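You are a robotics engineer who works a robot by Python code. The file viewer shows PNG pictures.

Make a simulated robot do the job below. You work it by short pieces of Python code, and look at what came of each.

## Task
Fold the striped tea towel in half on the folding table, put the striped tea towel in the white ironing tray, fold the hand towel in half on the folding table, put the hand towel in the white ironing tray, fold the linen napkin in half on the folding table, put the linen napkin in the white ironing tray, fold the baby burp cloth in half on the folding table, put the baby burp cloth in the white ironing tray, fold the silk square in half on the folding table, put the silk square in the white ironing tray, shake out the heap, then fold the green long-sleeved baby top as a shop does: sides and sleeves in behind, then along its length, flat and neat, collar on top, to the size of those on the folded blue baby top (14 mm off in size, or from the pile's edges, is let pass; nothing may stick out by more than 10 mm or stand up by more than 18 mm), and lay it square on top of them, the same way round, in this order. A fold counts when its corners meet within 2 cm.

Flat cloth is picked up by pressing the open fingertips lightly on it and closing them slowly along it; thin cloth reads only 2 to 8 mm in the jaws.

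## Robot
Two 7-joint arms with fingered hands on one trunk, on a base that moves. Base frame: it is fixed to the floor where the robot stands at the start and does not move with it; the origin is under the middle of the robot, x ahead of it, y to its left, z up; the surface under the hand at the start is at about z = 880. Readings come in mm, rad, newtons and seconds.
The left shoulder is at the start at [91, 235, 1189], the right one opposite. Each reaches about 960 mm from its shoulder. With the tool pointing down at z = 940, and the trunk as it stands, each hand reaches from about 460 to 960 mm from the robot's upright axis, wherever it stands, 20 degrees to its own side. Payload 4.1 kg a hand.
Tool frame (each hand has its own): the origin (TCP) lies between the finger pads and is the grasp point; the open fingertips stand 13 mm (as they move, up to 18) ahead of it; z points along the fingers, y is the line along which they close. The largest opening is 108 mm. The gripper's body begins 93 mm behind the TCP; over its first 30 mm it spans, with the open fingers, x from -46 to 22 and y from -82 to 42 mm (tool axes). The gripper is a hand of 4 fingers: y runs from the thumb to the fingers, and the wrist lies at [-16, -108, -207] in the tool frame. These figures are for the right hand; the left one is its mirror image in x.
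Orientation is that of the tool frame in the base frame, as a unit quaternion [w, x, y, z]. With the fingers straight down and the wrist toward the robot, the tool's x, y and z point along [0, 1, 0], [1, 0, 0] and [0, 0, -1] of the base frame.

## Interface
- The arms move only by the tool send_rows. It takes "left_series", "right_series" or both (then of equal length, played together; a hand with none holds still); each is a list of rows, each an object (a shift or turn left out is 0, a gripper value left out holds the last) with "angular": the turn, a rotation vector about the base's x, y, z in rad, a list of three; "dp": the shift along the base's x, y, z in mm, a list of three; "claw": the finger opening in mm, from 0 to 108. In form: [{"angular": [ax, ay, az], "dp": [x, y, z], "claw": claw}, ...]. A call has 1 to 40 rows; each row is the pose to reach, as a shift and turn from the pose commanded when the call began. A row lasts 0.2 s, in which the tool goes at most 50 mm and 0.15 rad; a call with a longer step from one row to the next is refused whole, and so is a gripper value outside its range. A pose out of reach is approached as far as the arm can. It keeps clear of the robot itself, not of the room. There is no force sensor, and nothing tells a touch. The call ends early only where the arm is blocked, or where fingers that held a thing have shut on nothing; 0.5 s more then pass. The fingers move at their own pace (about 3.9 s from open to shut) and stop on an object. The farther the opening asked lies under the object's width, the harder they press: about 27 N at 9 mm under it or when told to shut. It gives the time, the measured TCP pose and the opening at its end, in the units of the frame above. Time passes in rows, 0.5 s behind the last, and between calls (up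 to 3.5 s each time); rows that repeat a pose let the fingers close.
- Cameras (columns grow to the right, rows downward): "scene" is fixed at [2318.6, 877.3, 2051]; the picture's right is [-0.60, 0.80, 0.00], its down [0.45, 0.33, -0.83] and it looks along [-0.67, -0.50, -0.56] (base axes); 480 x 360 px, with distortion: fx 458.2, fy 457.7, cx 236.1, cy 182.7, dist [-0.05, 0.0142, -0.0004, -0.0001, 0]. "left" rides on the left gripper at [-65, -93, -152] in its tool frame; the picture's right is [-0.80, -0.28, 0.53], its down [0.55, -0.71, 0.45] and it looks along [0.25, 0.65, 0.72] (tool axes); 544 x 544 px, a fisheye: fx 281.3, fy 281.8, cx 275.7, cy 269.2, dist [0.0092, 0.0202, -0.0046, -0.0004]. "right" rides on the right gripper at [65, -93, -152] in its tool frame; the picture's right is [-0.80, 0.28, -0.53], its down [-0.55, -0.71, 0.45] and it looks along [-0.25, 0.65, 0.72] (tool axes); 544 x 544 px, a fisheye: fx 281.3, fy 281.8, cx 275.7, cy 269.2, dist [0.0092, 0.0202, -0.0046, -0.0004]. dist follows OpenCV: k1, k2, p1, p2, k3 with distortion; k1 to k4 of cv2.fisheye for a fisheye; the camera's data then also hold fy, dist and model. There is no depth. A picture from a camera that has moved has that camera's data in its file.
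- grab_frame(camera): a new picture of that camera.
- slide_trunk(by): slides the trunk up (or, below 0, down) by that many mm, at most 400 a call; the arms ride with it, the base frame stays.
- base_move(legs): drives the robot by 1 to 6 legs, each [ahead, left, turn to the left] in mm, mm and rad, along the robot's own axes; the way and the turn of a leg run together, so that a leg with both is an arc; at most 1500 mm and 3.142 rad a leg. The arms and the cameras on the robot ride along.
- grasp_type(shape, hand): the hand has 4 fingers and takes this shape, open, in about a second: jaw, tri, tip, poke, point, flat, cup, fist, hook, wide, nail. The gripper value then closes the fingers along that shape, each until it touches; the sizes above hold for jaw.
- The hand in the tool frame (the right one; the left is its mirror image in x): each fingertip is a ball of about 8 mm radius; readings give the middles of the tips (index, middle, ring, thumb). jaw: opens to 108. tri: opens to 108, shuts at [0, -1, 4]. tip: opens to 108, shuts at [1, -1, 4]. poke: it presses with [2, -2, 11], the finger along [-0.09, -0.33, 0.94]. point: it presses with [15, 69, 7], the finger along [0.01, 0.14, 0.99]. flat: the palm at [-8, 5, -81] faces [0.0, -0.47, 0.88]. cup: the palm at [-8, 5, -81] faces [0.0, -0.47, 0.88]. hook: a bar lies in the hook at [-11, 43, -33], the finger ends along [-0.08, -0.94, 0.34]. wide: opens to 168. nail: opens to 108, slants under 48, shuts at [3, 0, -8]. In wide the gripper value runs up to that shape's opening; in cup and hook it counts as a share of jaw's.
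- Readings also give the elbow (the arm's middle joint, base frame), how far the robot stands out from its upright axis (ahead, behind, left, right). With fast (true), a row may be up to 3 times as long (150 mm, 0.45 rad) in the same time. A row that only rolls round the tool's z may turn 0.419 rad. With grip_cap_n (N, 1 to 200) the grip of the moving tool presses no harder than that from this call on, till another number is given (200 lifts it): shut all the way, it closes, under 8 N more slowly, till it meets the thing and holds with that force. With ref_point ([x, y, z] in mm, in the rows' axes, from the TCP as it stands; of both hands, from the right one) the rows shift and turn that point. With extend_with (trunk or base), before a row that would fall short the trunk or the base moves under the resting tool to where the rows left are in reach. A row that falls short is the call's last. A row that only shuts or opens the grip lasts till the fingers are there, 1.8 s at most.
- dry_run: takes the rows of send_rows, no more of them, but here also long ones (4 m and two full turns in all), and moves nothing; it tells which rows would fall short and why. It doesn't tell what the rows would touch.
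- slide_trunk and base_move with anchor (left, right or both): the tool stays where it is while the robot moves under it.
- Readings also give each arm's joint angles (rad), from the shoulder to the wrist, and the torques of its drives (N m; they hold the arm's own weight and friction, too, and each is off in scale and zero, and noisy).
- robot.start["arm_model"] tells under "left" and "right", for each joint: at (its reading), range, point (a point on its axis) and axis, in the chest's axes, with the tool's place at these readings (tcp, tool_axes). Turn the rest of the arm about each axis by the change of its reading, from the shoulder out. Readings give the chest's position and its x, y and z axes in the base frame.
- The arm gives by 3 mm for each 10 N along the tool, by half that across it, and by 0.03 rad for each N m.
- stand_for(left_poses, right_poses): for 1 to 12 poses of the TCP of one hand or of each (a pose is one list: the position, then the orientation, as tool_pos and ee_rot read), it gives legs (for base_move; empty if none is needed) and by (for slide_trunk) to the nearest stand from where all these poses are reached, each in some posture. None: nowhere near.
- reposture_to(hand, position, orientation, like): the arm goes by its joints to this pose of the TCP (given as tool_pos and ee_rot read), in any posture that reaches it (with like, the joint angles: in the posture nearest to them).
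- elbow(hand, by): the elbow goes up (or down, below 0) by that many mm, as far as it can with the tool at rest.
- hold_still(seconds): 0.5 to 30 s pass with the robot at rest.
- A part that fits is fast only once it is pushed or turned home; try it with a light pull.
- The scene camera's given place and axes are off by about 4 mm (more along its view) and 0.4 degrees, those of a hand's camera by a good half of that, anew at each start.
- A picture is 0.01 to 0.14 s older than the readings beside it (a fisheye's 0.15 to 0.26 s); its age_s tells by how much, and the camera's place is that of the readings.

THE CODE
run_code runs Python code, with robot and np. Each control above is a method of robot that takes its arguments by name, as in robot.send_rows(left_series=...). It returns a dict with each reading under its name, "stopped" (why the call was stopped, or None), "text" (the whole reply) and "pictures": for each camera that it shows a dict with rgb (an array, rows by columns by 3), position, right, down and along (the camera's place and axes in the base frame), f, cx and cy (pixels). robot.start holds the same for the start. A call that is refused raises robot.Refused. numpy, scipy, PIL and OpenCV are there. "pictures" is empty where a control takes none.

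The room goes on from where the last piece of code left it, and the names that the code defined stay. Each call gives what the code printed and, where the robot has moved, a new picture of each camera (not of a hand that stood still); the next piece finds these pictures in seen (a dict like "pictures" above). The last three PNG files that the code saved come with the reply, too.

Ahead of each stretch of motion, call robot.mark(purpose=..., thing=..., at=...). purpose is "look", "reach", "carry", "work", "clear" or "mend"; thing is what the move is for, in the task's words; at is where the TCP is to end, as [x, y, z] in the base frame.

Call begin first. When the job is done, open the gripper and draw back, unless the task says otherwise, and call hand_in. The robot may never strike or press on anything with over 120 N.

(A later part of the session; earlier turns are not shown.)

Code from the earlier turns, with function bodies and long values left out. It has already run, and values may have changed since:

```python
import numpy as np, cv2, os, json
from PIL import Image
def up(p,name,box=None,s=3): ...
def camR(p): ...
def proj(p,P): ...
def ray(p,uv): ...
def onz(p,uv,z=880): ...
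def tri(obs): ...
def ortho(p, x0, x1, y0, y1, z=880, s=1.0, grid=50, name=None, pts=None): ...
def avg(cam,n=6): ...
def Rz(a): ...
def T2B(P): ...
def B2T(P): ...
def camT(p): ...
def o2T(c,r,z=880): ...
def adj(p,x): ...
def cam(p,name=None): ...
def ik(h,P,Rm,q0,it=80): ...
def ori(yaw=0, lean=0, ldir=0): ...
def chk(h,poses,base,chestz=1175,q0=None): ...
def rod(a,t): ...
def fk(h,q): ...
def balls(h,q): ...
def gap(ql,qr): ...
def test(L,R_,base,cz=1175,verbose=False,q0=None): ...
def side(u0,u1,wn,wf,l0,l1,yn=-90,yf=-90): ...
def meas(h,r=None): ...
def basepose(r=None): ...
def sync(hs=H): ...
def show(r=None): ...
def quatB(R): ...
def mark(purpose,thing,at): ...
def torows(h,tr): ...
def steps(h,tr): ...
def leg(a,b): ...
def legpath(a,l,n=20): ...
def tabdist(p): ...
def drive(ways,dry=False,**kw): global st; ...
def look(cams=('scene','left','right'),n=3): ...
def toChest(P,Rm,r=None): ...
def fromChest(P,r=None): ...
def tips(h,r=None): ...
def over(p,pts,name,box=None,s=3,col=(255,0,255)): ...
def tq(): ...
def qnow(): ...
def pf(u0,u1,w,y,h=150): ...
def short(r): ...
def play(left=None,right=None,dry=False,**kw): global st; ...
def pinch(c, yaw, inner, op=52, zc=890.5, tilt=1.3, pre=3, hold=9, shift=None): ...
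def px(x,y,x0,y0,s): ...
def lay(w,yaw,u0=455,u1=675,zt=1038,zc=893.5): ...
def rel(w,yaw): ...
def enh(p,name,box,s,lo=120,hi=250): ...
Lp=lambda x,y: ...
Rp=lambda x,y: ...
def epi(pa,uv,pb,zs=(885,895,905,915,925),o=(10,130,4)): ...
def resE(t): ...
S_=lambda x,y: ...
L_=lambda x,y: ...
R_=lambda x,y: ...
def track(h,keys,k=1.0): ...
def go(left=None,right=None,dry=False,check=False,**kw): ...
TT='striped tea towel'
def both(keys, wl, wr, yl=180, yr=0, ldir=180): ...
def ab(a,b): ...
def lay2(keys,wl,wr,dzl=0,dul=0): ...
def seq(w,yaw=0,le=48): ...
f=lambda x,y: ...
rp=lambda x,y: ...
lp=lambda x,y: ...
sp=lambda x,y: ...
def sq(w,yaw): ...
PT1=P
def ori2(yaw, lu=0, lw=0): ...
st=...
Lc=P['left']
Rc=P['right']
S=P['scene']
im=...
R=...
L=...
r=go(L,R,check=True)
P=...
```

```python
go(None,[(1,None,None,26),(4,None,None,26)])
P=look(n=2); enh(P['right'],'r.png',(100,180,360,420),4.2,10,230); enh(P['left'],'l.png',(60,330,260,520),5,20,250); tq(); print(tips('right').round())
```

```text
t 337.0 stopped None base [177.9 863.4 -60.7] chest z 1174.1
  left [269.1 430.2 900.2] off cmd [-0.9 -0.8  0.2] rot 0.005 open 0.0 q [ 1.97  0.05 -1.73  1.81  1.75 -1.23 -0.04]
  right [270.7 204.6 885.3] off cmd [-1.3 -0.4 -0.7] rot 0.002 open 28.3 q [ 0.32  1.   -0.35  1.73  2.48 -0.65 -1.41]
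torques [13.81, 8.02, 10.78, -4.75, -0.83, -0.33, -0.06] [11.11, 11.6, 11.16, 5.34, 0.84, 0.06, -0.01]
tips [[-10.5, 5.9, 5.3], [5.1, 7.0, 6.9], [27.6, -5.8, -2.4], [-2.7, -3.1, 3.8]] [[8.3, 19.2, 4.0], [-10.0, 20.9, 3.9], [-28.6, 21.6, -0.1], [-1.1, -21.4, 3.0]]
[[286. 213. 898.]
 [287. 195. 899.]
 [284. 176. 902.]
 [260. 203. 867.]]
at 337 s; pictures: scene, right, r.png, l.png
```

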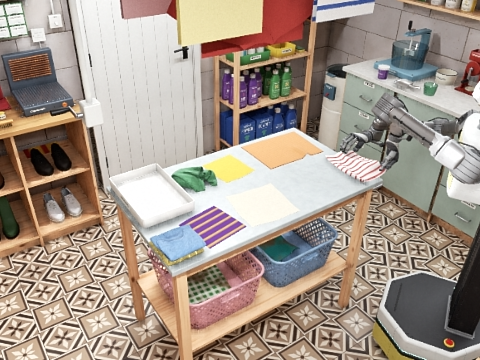

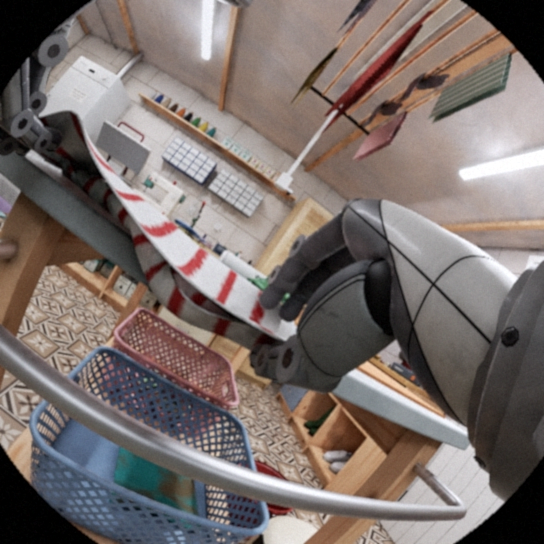

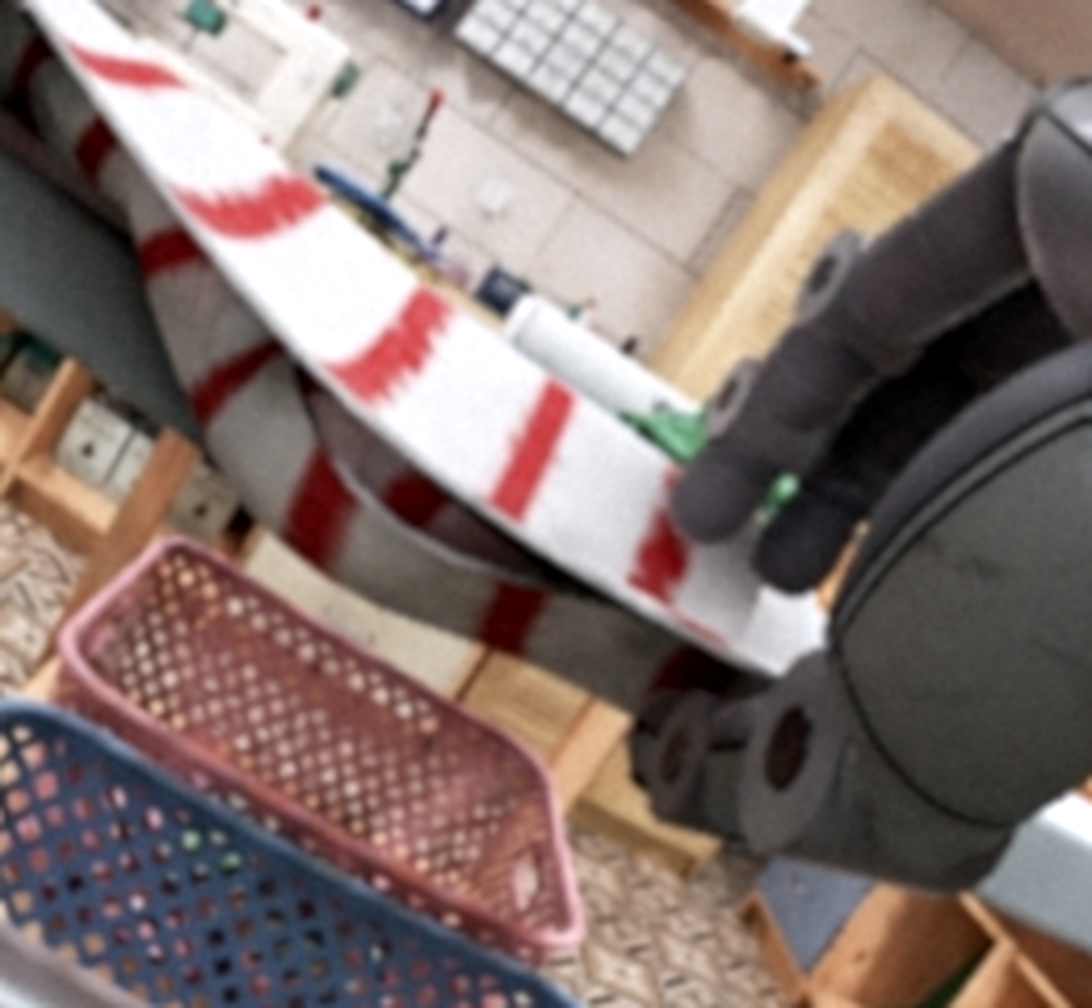

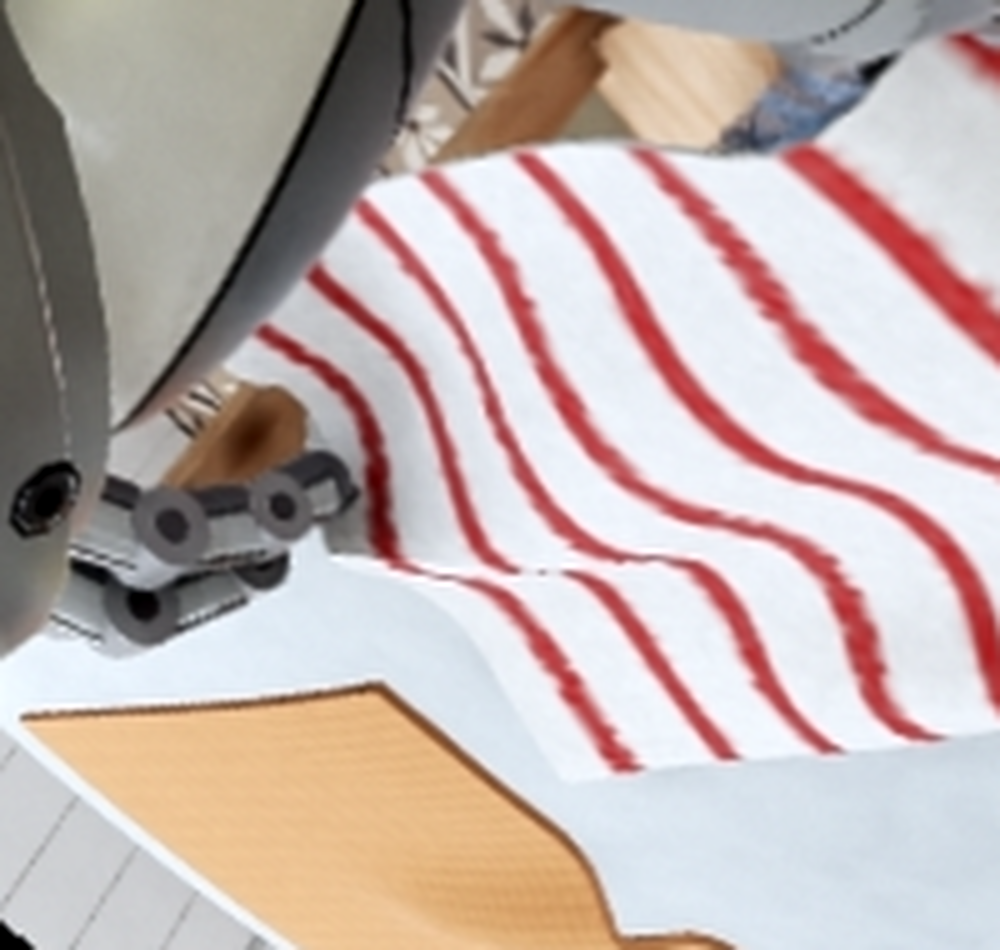

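```python
go(None,[(2,(258,203,884),None,26)])
P=look(n=2); enh(P['right'],'r.png',(100,180,360,420),4.2,0,160); enh(P['left'],'l.png',(60,330,260,520),5,20,250); print(tips('right').round())
```

```text
t 337.9 stopped None base [177.9 863.4 -60.7] chest z 1175.2
  left [269.1 430.2 900.1] off cmd [-0.9 -0.8  0.1] rot 0.005 open 0.0 q [ 1.97  0.05 -1.74  1.81  1.75 -1.22 -0.04]
  right [256.6 202.6 883.5] off cmd [-1.4 -0.4 -0.5] rot 0.002 open 28.3 q [ 0.28  0.98 -0.29  1.73  2.43 -0.7  -1.38]
[[272. 211. 896.]
 [273. 193. 898.]
 [270. 174. 901.]
 [246. 202. 865.]]
at 338 s; pictures: scene, right, r.png, l.png
```

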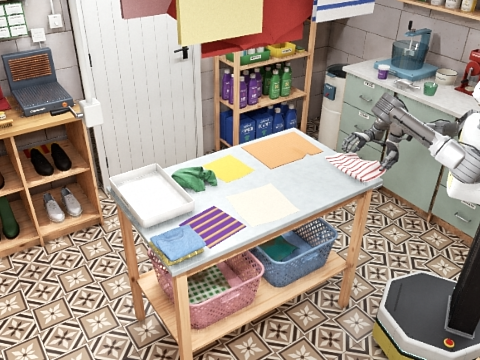

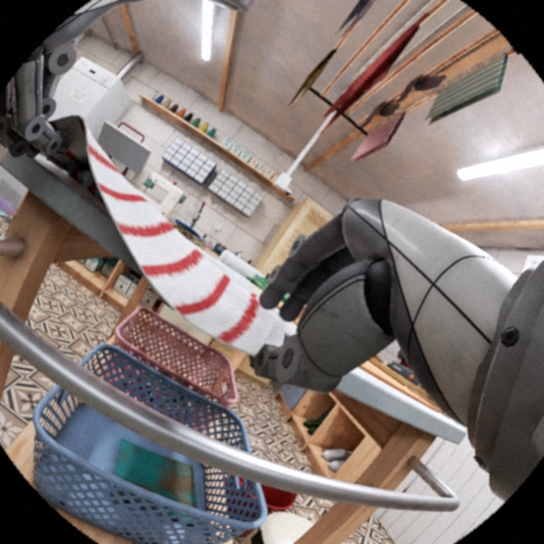

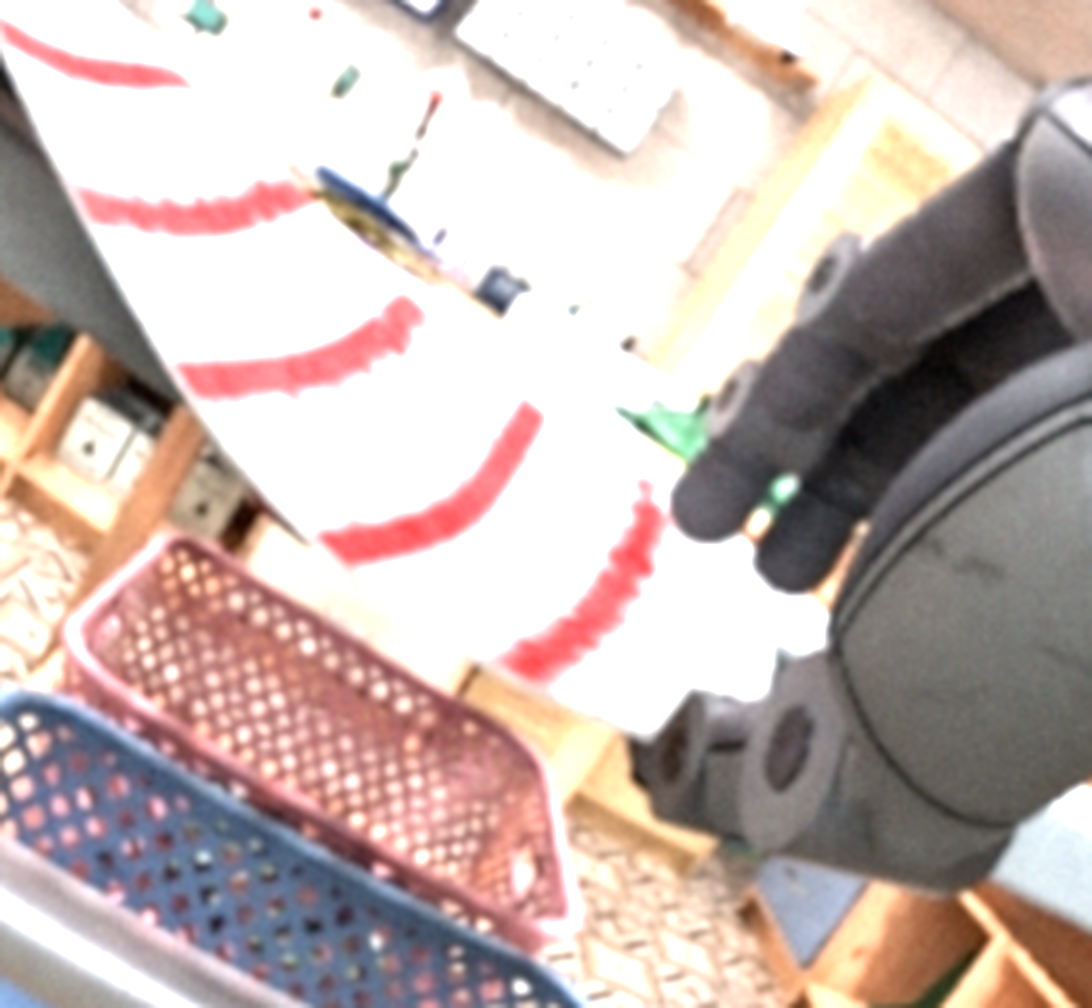

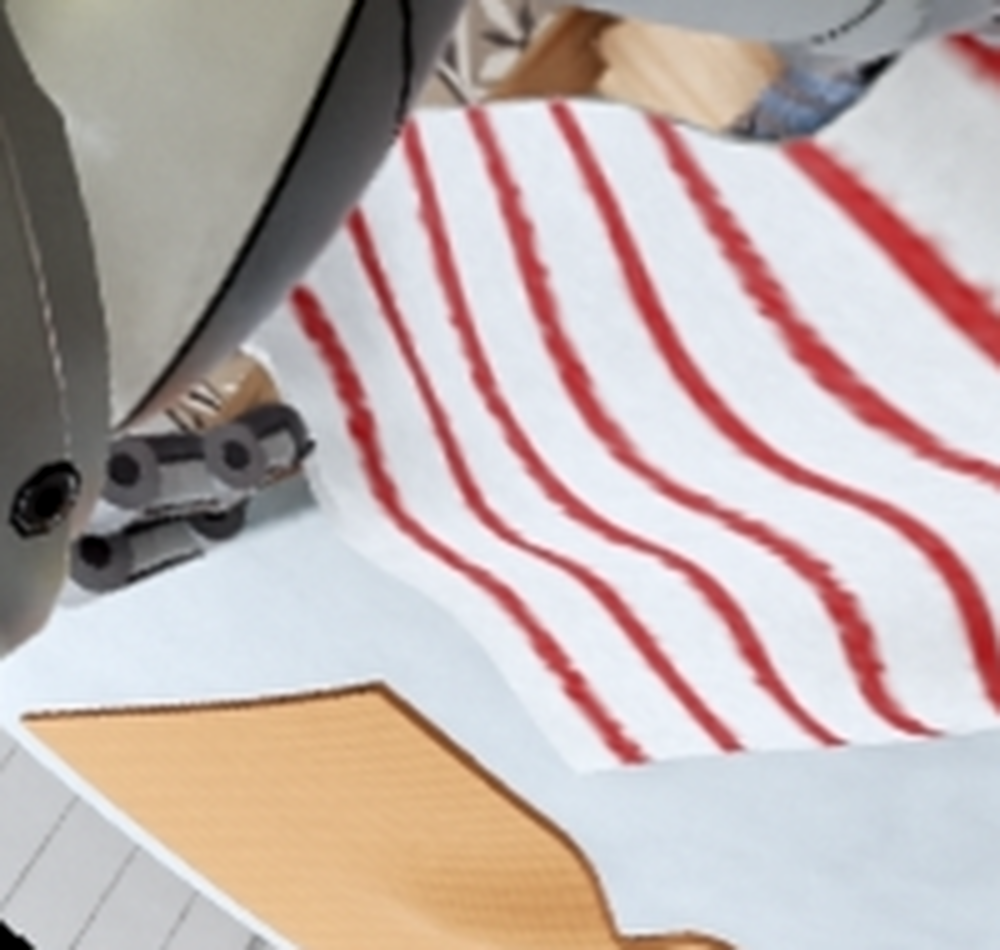

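```python
Lc=P['left'];Rc=P['right'];S=P['scene']
rp=lambda x,y:px(x,y,100,180,4.2); lp=lambda x,y:px(x,y,60,330,5)
for n,a,b in [('cR',(250,342),(642,738)),('s9',(298,290),(515,672)),('s8',(352,208),(330,547)),('s7',(408,122),(182,377)),('s6',(477,108),(82,200)),('s5',(558,103),(3,32))]:
    X,e=tri([(Lc,lp(*a)),(Rc,rp(*b))]); print(n,X.round(1),e)
enh(Rc,'r.png',(200,280,320,400),9,10,250); enh(Lc,'l.png',(80,370,150,450),13,20,250)
```

```text
cR [254.6 198.6 867.3] [7.9, 7.9]
s9 [250.6 223.6 865.9] [6.1, 6.1]
s8 [241.9 258.1 868. ] [4.2, 4.2]
s7 [234.5 289.5 874.3] [0.3, 0.3]
s6 [238.4 315.5 884.7] [1.0, 1.0]
s5 [243.2 341.4 896.6] [1.2, 1.2]
at 338 s; pictures: r.png, l.png
```

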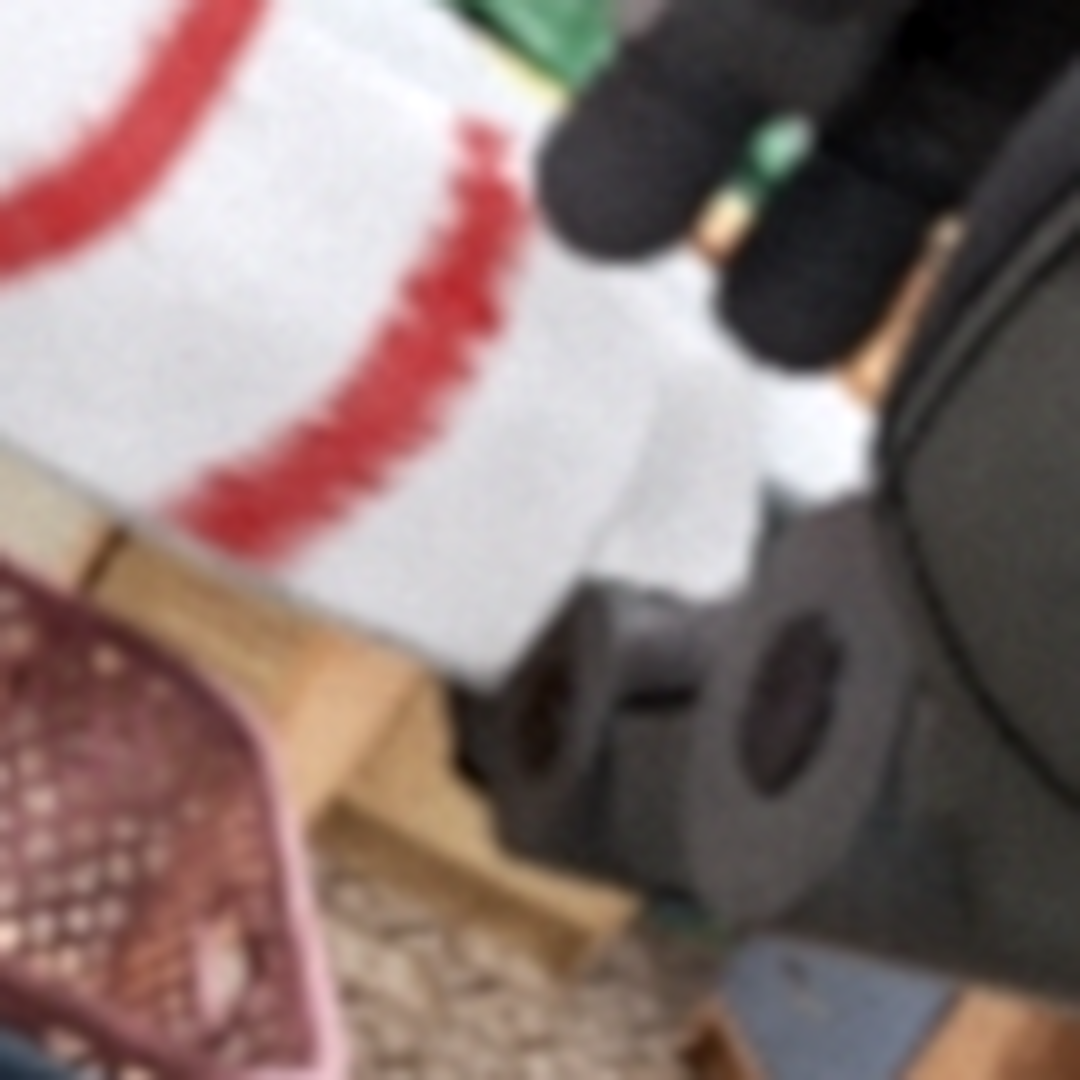

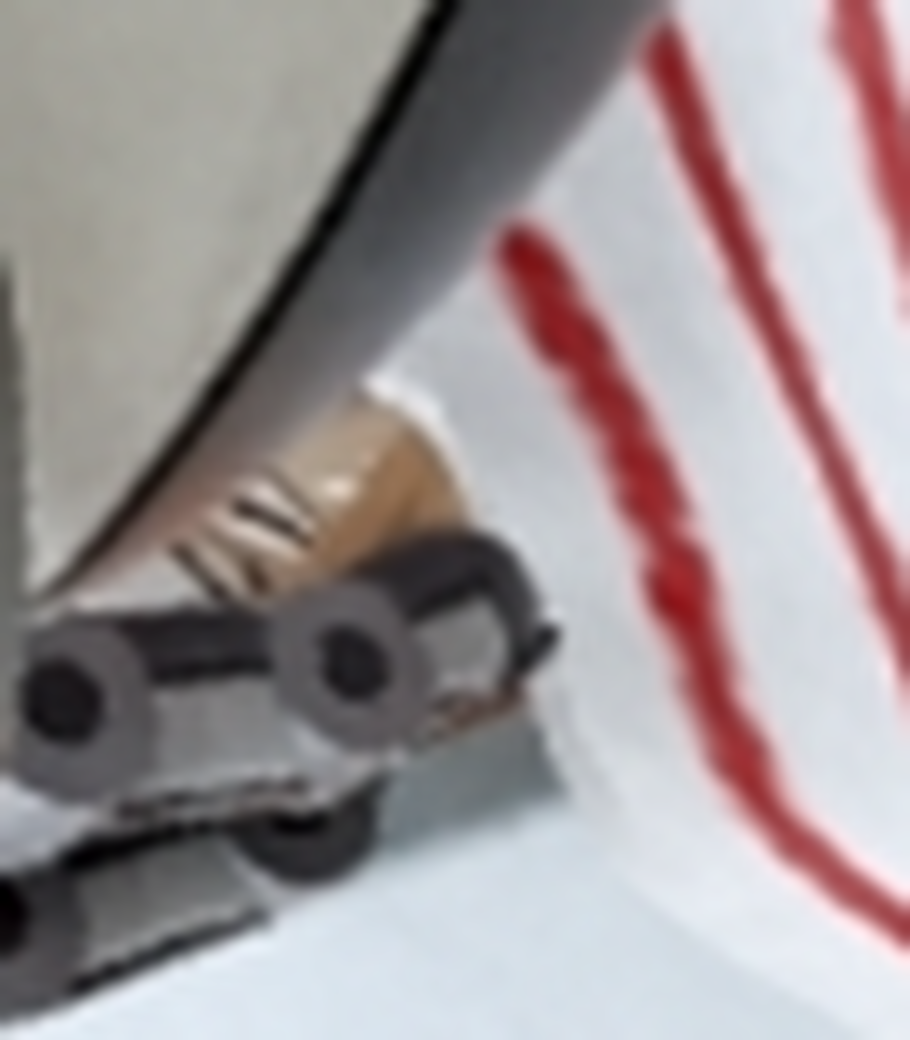

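```python
mark('mend',TT,(247,228,880))
R=[(2,(254,204,868),None,26),(2,(253,228,868),None,26),(2,(254,228,882),None,26),(1,(253.5,228,882),None,0),(5,(246,228,879),None,0),(1,None,None,0)]
go(None,R,check=True); tq()
P=look(n=2); enh(P['right'],'r.png',(100,180,360,420),4.2,0,200)
```

```text
t 342.9 stopped None base [177.9 863.4 -60.7] chest z 1175.0
  left [269.1 430.2 900.2] off cmd [-0.9 -0.8  0.2] rot 0.003 open 0.0 q [ 1.97  0.05 -1.74  1.81  1.75 -1.23 -0.04]
  right [245.3 227.7 878.9] off cmd [-0.7 -0.3 -0.1] rot 0.002 open 0.0 q [ 0.21  1.   -0.26  1.81  2.44 -0.67 -1.39]
torques [13.72, 7.79, 10.63, -4.76, -0.79, -0.31, -0.01] [9.37, 11.4, 10.52, 5.89, 0.68, 0.14, 0.13]
tips [[-10.5, 5.9, 5.3], [5.1, 7.0, 6.9], [27.6, -5.8, -2.4], [-2.7, -3.1, 3.8]] [[9.1, 4.4, 5.0], [-10.7, -0.6, 3.9], [-27.5, -0.1, 0.1], [0.8, -8.0, 3.0]]
at 343 s; pictures: scene, right, r.png
```

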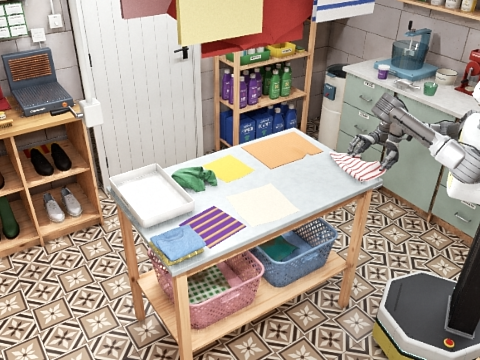

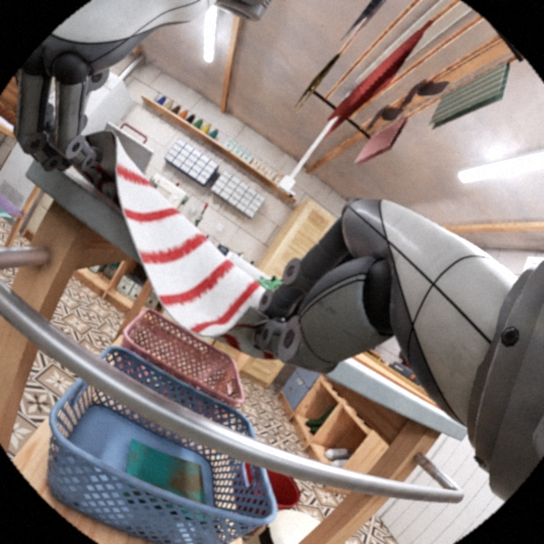

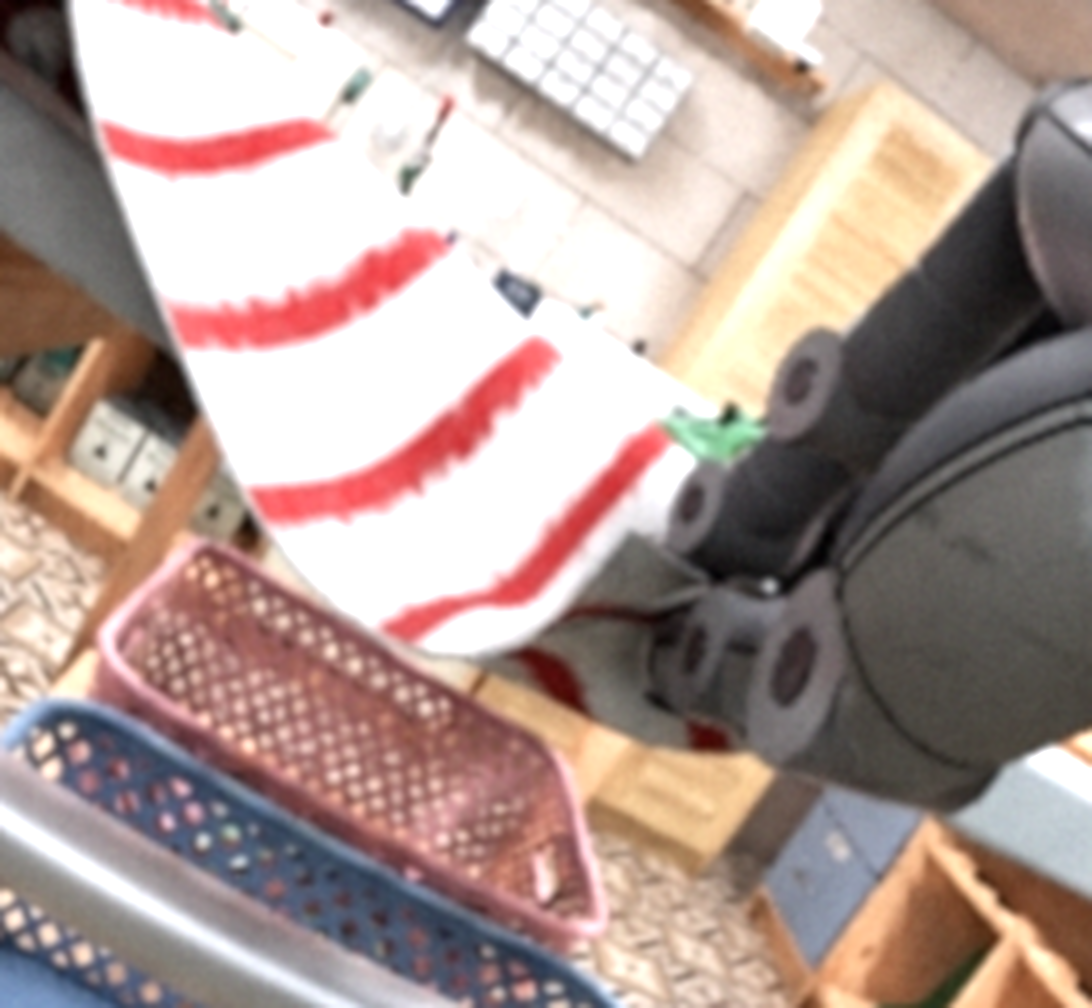

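```python
mark('mend',TT,(290,203,985))
R=[(2,(250,212,915),ori(0,48,180),0),(4,(290,203,985),ori(0,35,180),0)]
L=[(2,(268,430,925),ori(180,48,180),0),(4,(290,430,985),ori(180,35,180),0)]
go(L,R,check=True); tq()
P=look(n=2); enh(P['right'],'r.png',(0,100,360,480),3,0,230); enh(P['left'],'l.png',(60,260,420,544),3,20,250)
```

```text
t 345.5 stopped None base [178.  863.3 -60.7] chest z 1174.9
  left [289.4 429.5 984.3] off cmd [-0.6 -0.5 -0.7] rot 0.003 open 0.0 q [ 1.96  0.36 -1.56  1.97  1.84 -1.14 -0.16]
  right [289.1 201.9 984.5] off cmd [-0.9 -1.1 -0.5] rot 0.003 open 0.0 q [ 0.74  1.32 -0.74  1.98  2.15 -0.44 -0.74]
torques [14.03, 6.79, 12.44, -5.04, -0.64, 0.07, -0.05] [12.37, 10.78, 12.22, 0.13, -0.4, 0.68, -0.12]
tips [[-9.7, 5.2, 4.8], [5.9, 5.3, 5.5], [26.8, -3.5, -1.7], [-1.4, -3.5, 4.0]] [[10.0, 4.3, 4.5], [-10.7, -0.6, 3.9], [-27.5, -0.1, 0.1], [1.4, -6.6, 3.0]]
at 346 s; pictures: scene, right, left, r.png, l.png
```

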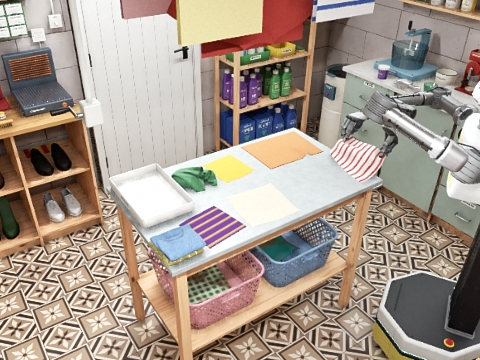

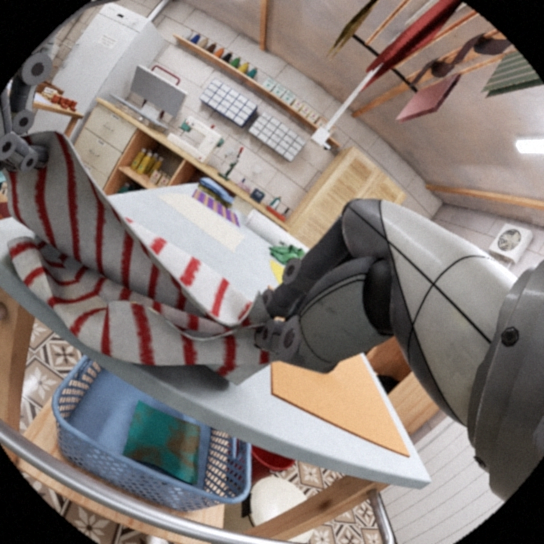

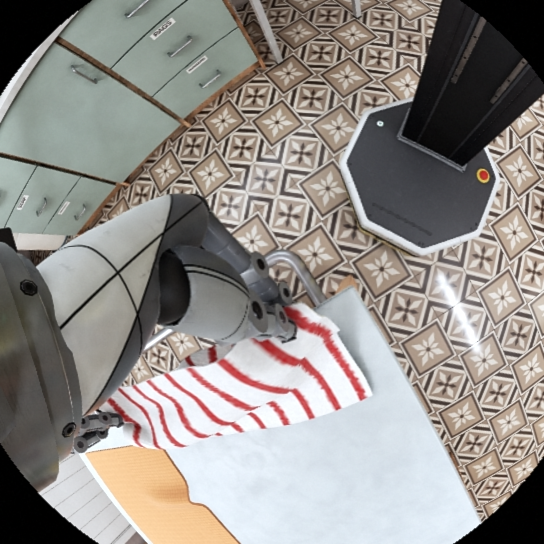

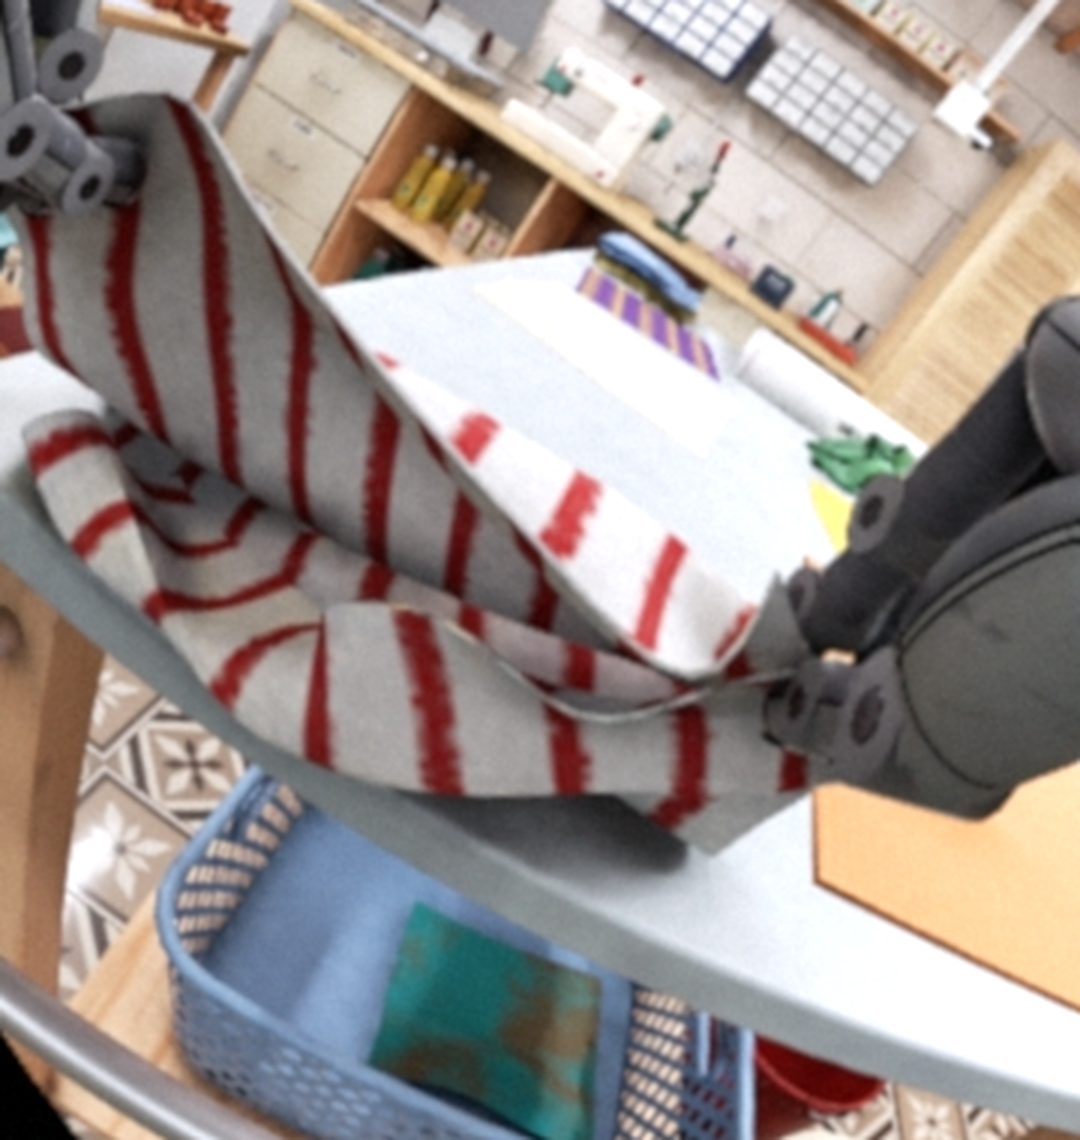

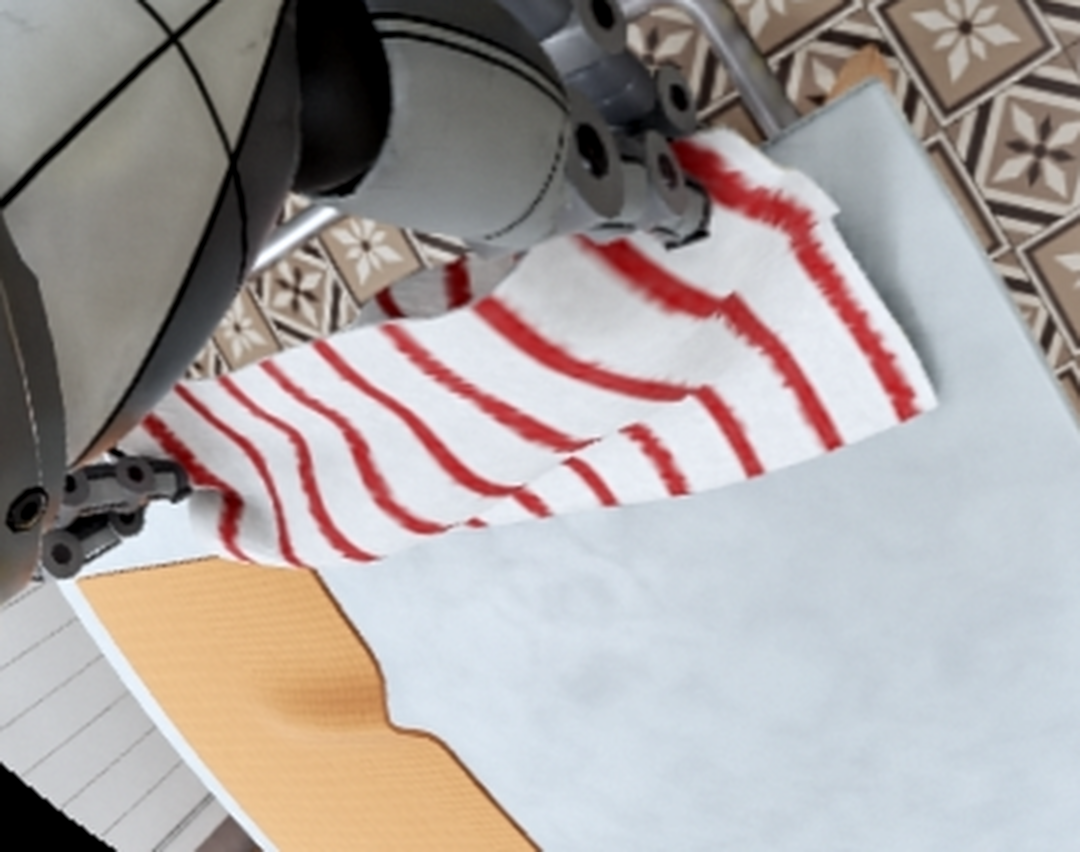

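```python
mark('mend',TT,(245,300,915))
R=[(4,(300,205,908),ori(0,45,180),0),(1,None,None,28),(4,(298,205,912),None,28),(3,(250,205,910),None,28),(4,(225,300,915),ori(0,50,180),36)]
L=[(4,(290,430,945),ori(180,45,180),0)]
go(L,R,check=True); tq()
P=look(n=2); enh(P['right'],'r.png',(0,60,360,480),2.8,0,230); enh(P['left'],'l.png',(60,260,420,544),3,20,250); enh(P['scene'],'s.png',(315,130,395,205),12,20,255)
```

```text
t 349.8 stopped None base [178.  863.3 -60.7] chest z 1174.5
  left [289.9 430.1 945.4] off cmd [-0.1  0.1  0.4] rot 0.001 open 0.0 q [ 1.97  0.22 -1.65  1.92  1.78 -1.2  -0.09]
  right [224.1 299.7 914.6] off cmd [-0.9 -0.3 -0.4] rot 0.005 open 35.5 q [ 0.05  1.17 -0.22  2.12  2.46 -0.48 -1.32]
torques [13.93, 6.97, 11.65, -5.09, -0.88, -0.22, -0.09] [6.99, 11.74, 10.96, 5.15, 0.46, 0.24, 0.01]
tips [[-9.7, 6.3, 4.9], [6.1, 7.3, 7.0], [27.5, -4.7, -1.8], [-1.2, -3.3, 4.4]] [[8.9, 25.9, 4.4], [-10.2, 26.5, 4.3], [-27.6, 26.3, -0.2], [-1.4, -26.3, 3.6]]
at 351 s; pictures: scene, right, left, r.png, l.png, s.png
```

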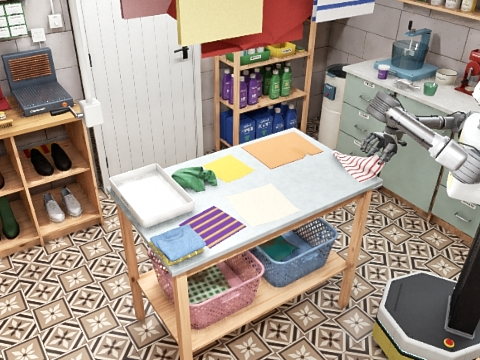

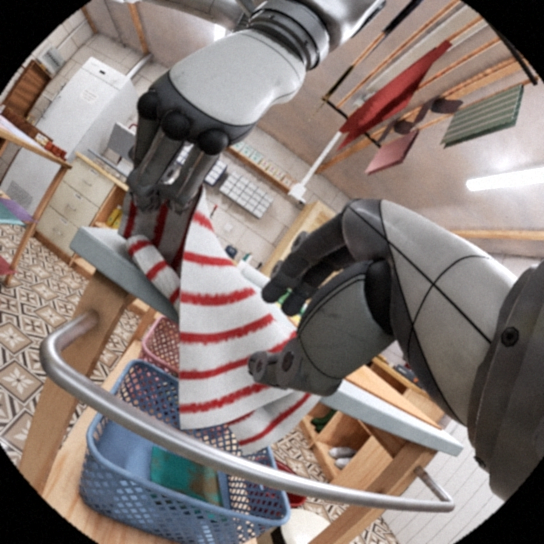

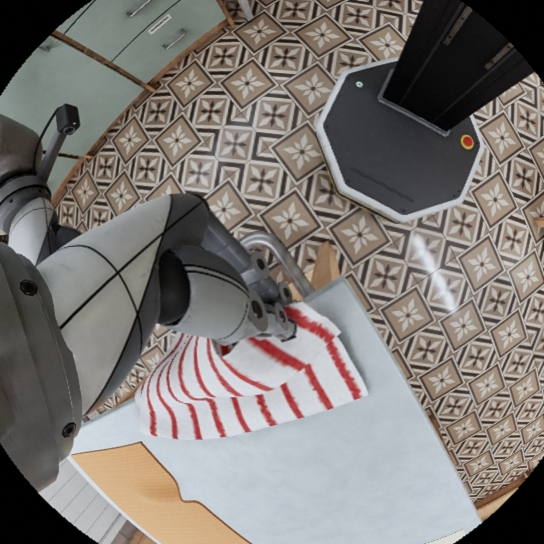

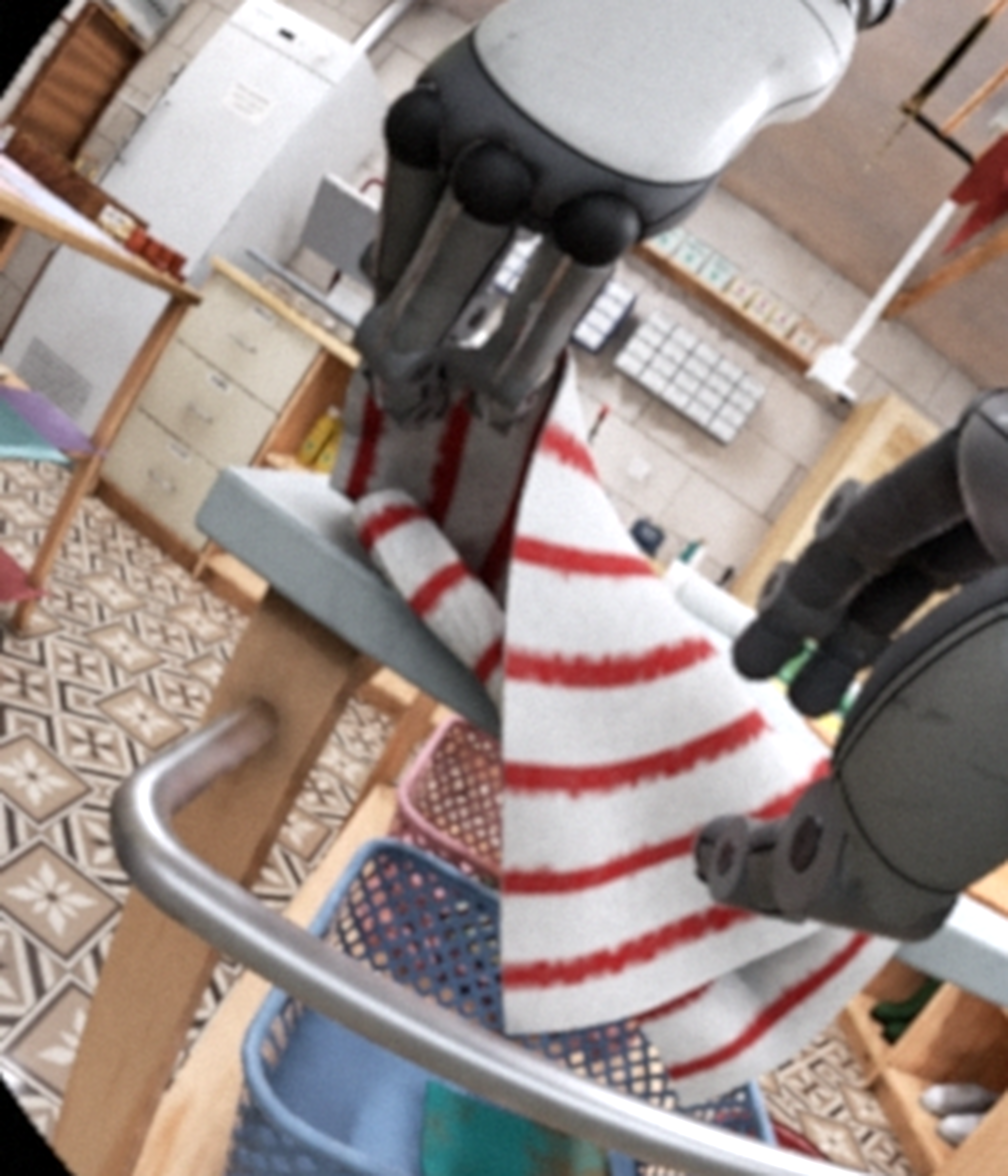

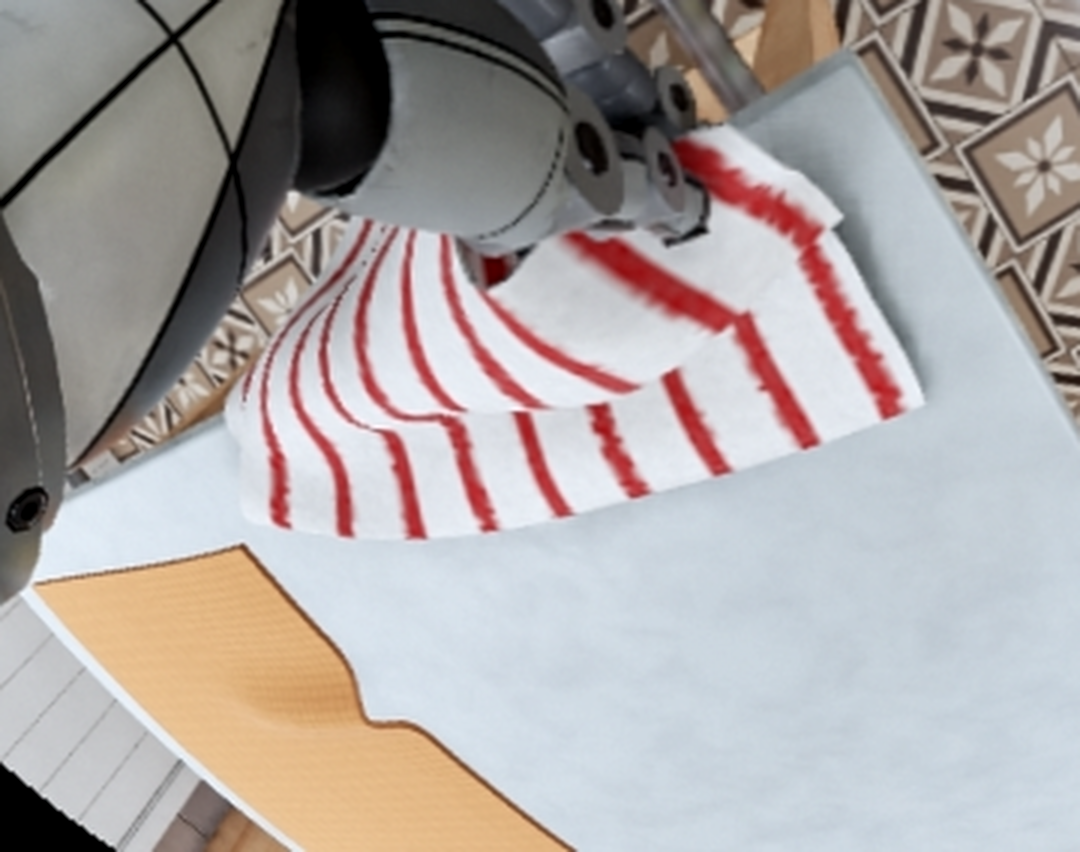

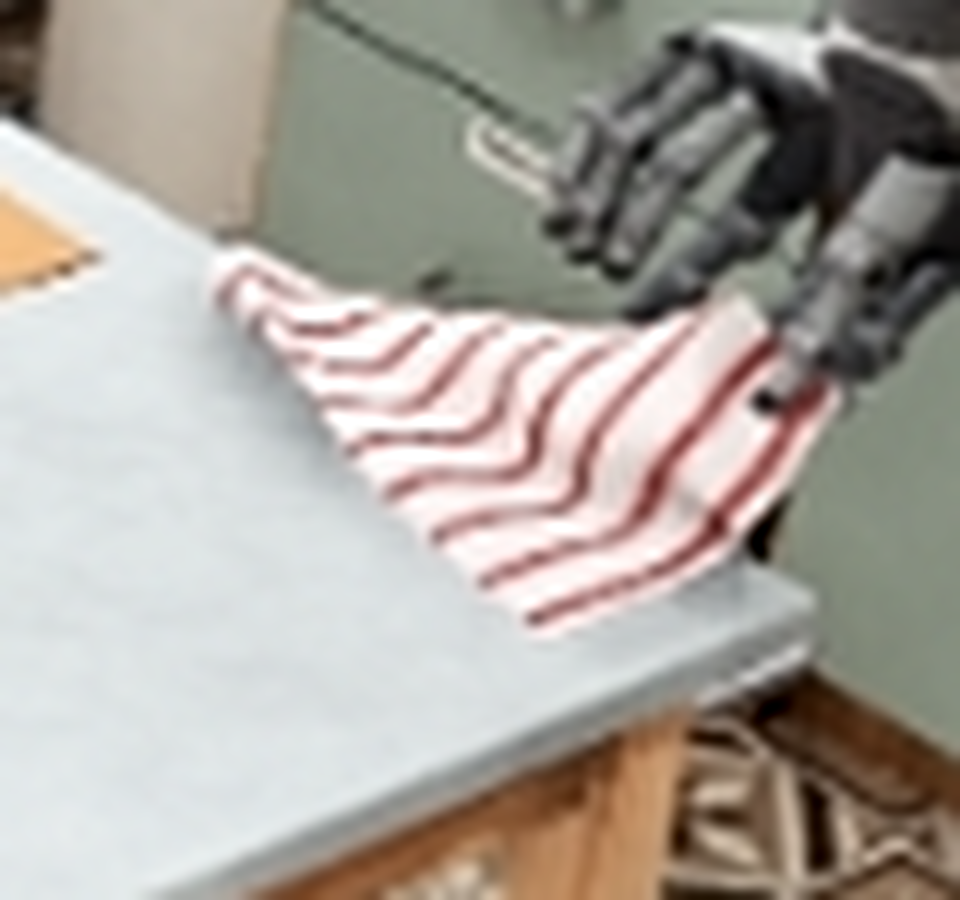

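```python
import inspect
P=look(['scene','left','right'],3)
show()
```

```text
t 349.8 stopped None base [178.  863.3 -60.7] chest z 1174.5
  left [289.9 430.1 945.4] off cmd [-0.1  0.1  0.4] rot 0.001 open 0.0 q [ 1.97  0.22 -1.65  1.92  1.78 -1.2  -0.09]
  right [224.1 299.7 914.6] off cmd [-0.9 -0.3 -0.4] rot 0.005 open 35.5 q [ 0.05  1.17 -0.22  2.12  2.46 -0.48 -1.32]
at 351 s; pictures: none, as the robot has not moved
```

```python
up(P['scene'],'s.png',None,2); up(P['left'],'l.png',None,2); up(P['right'],'r.png',None,2)
```

```text
at 351 s; pictures: s.png, l.png, r.png
```

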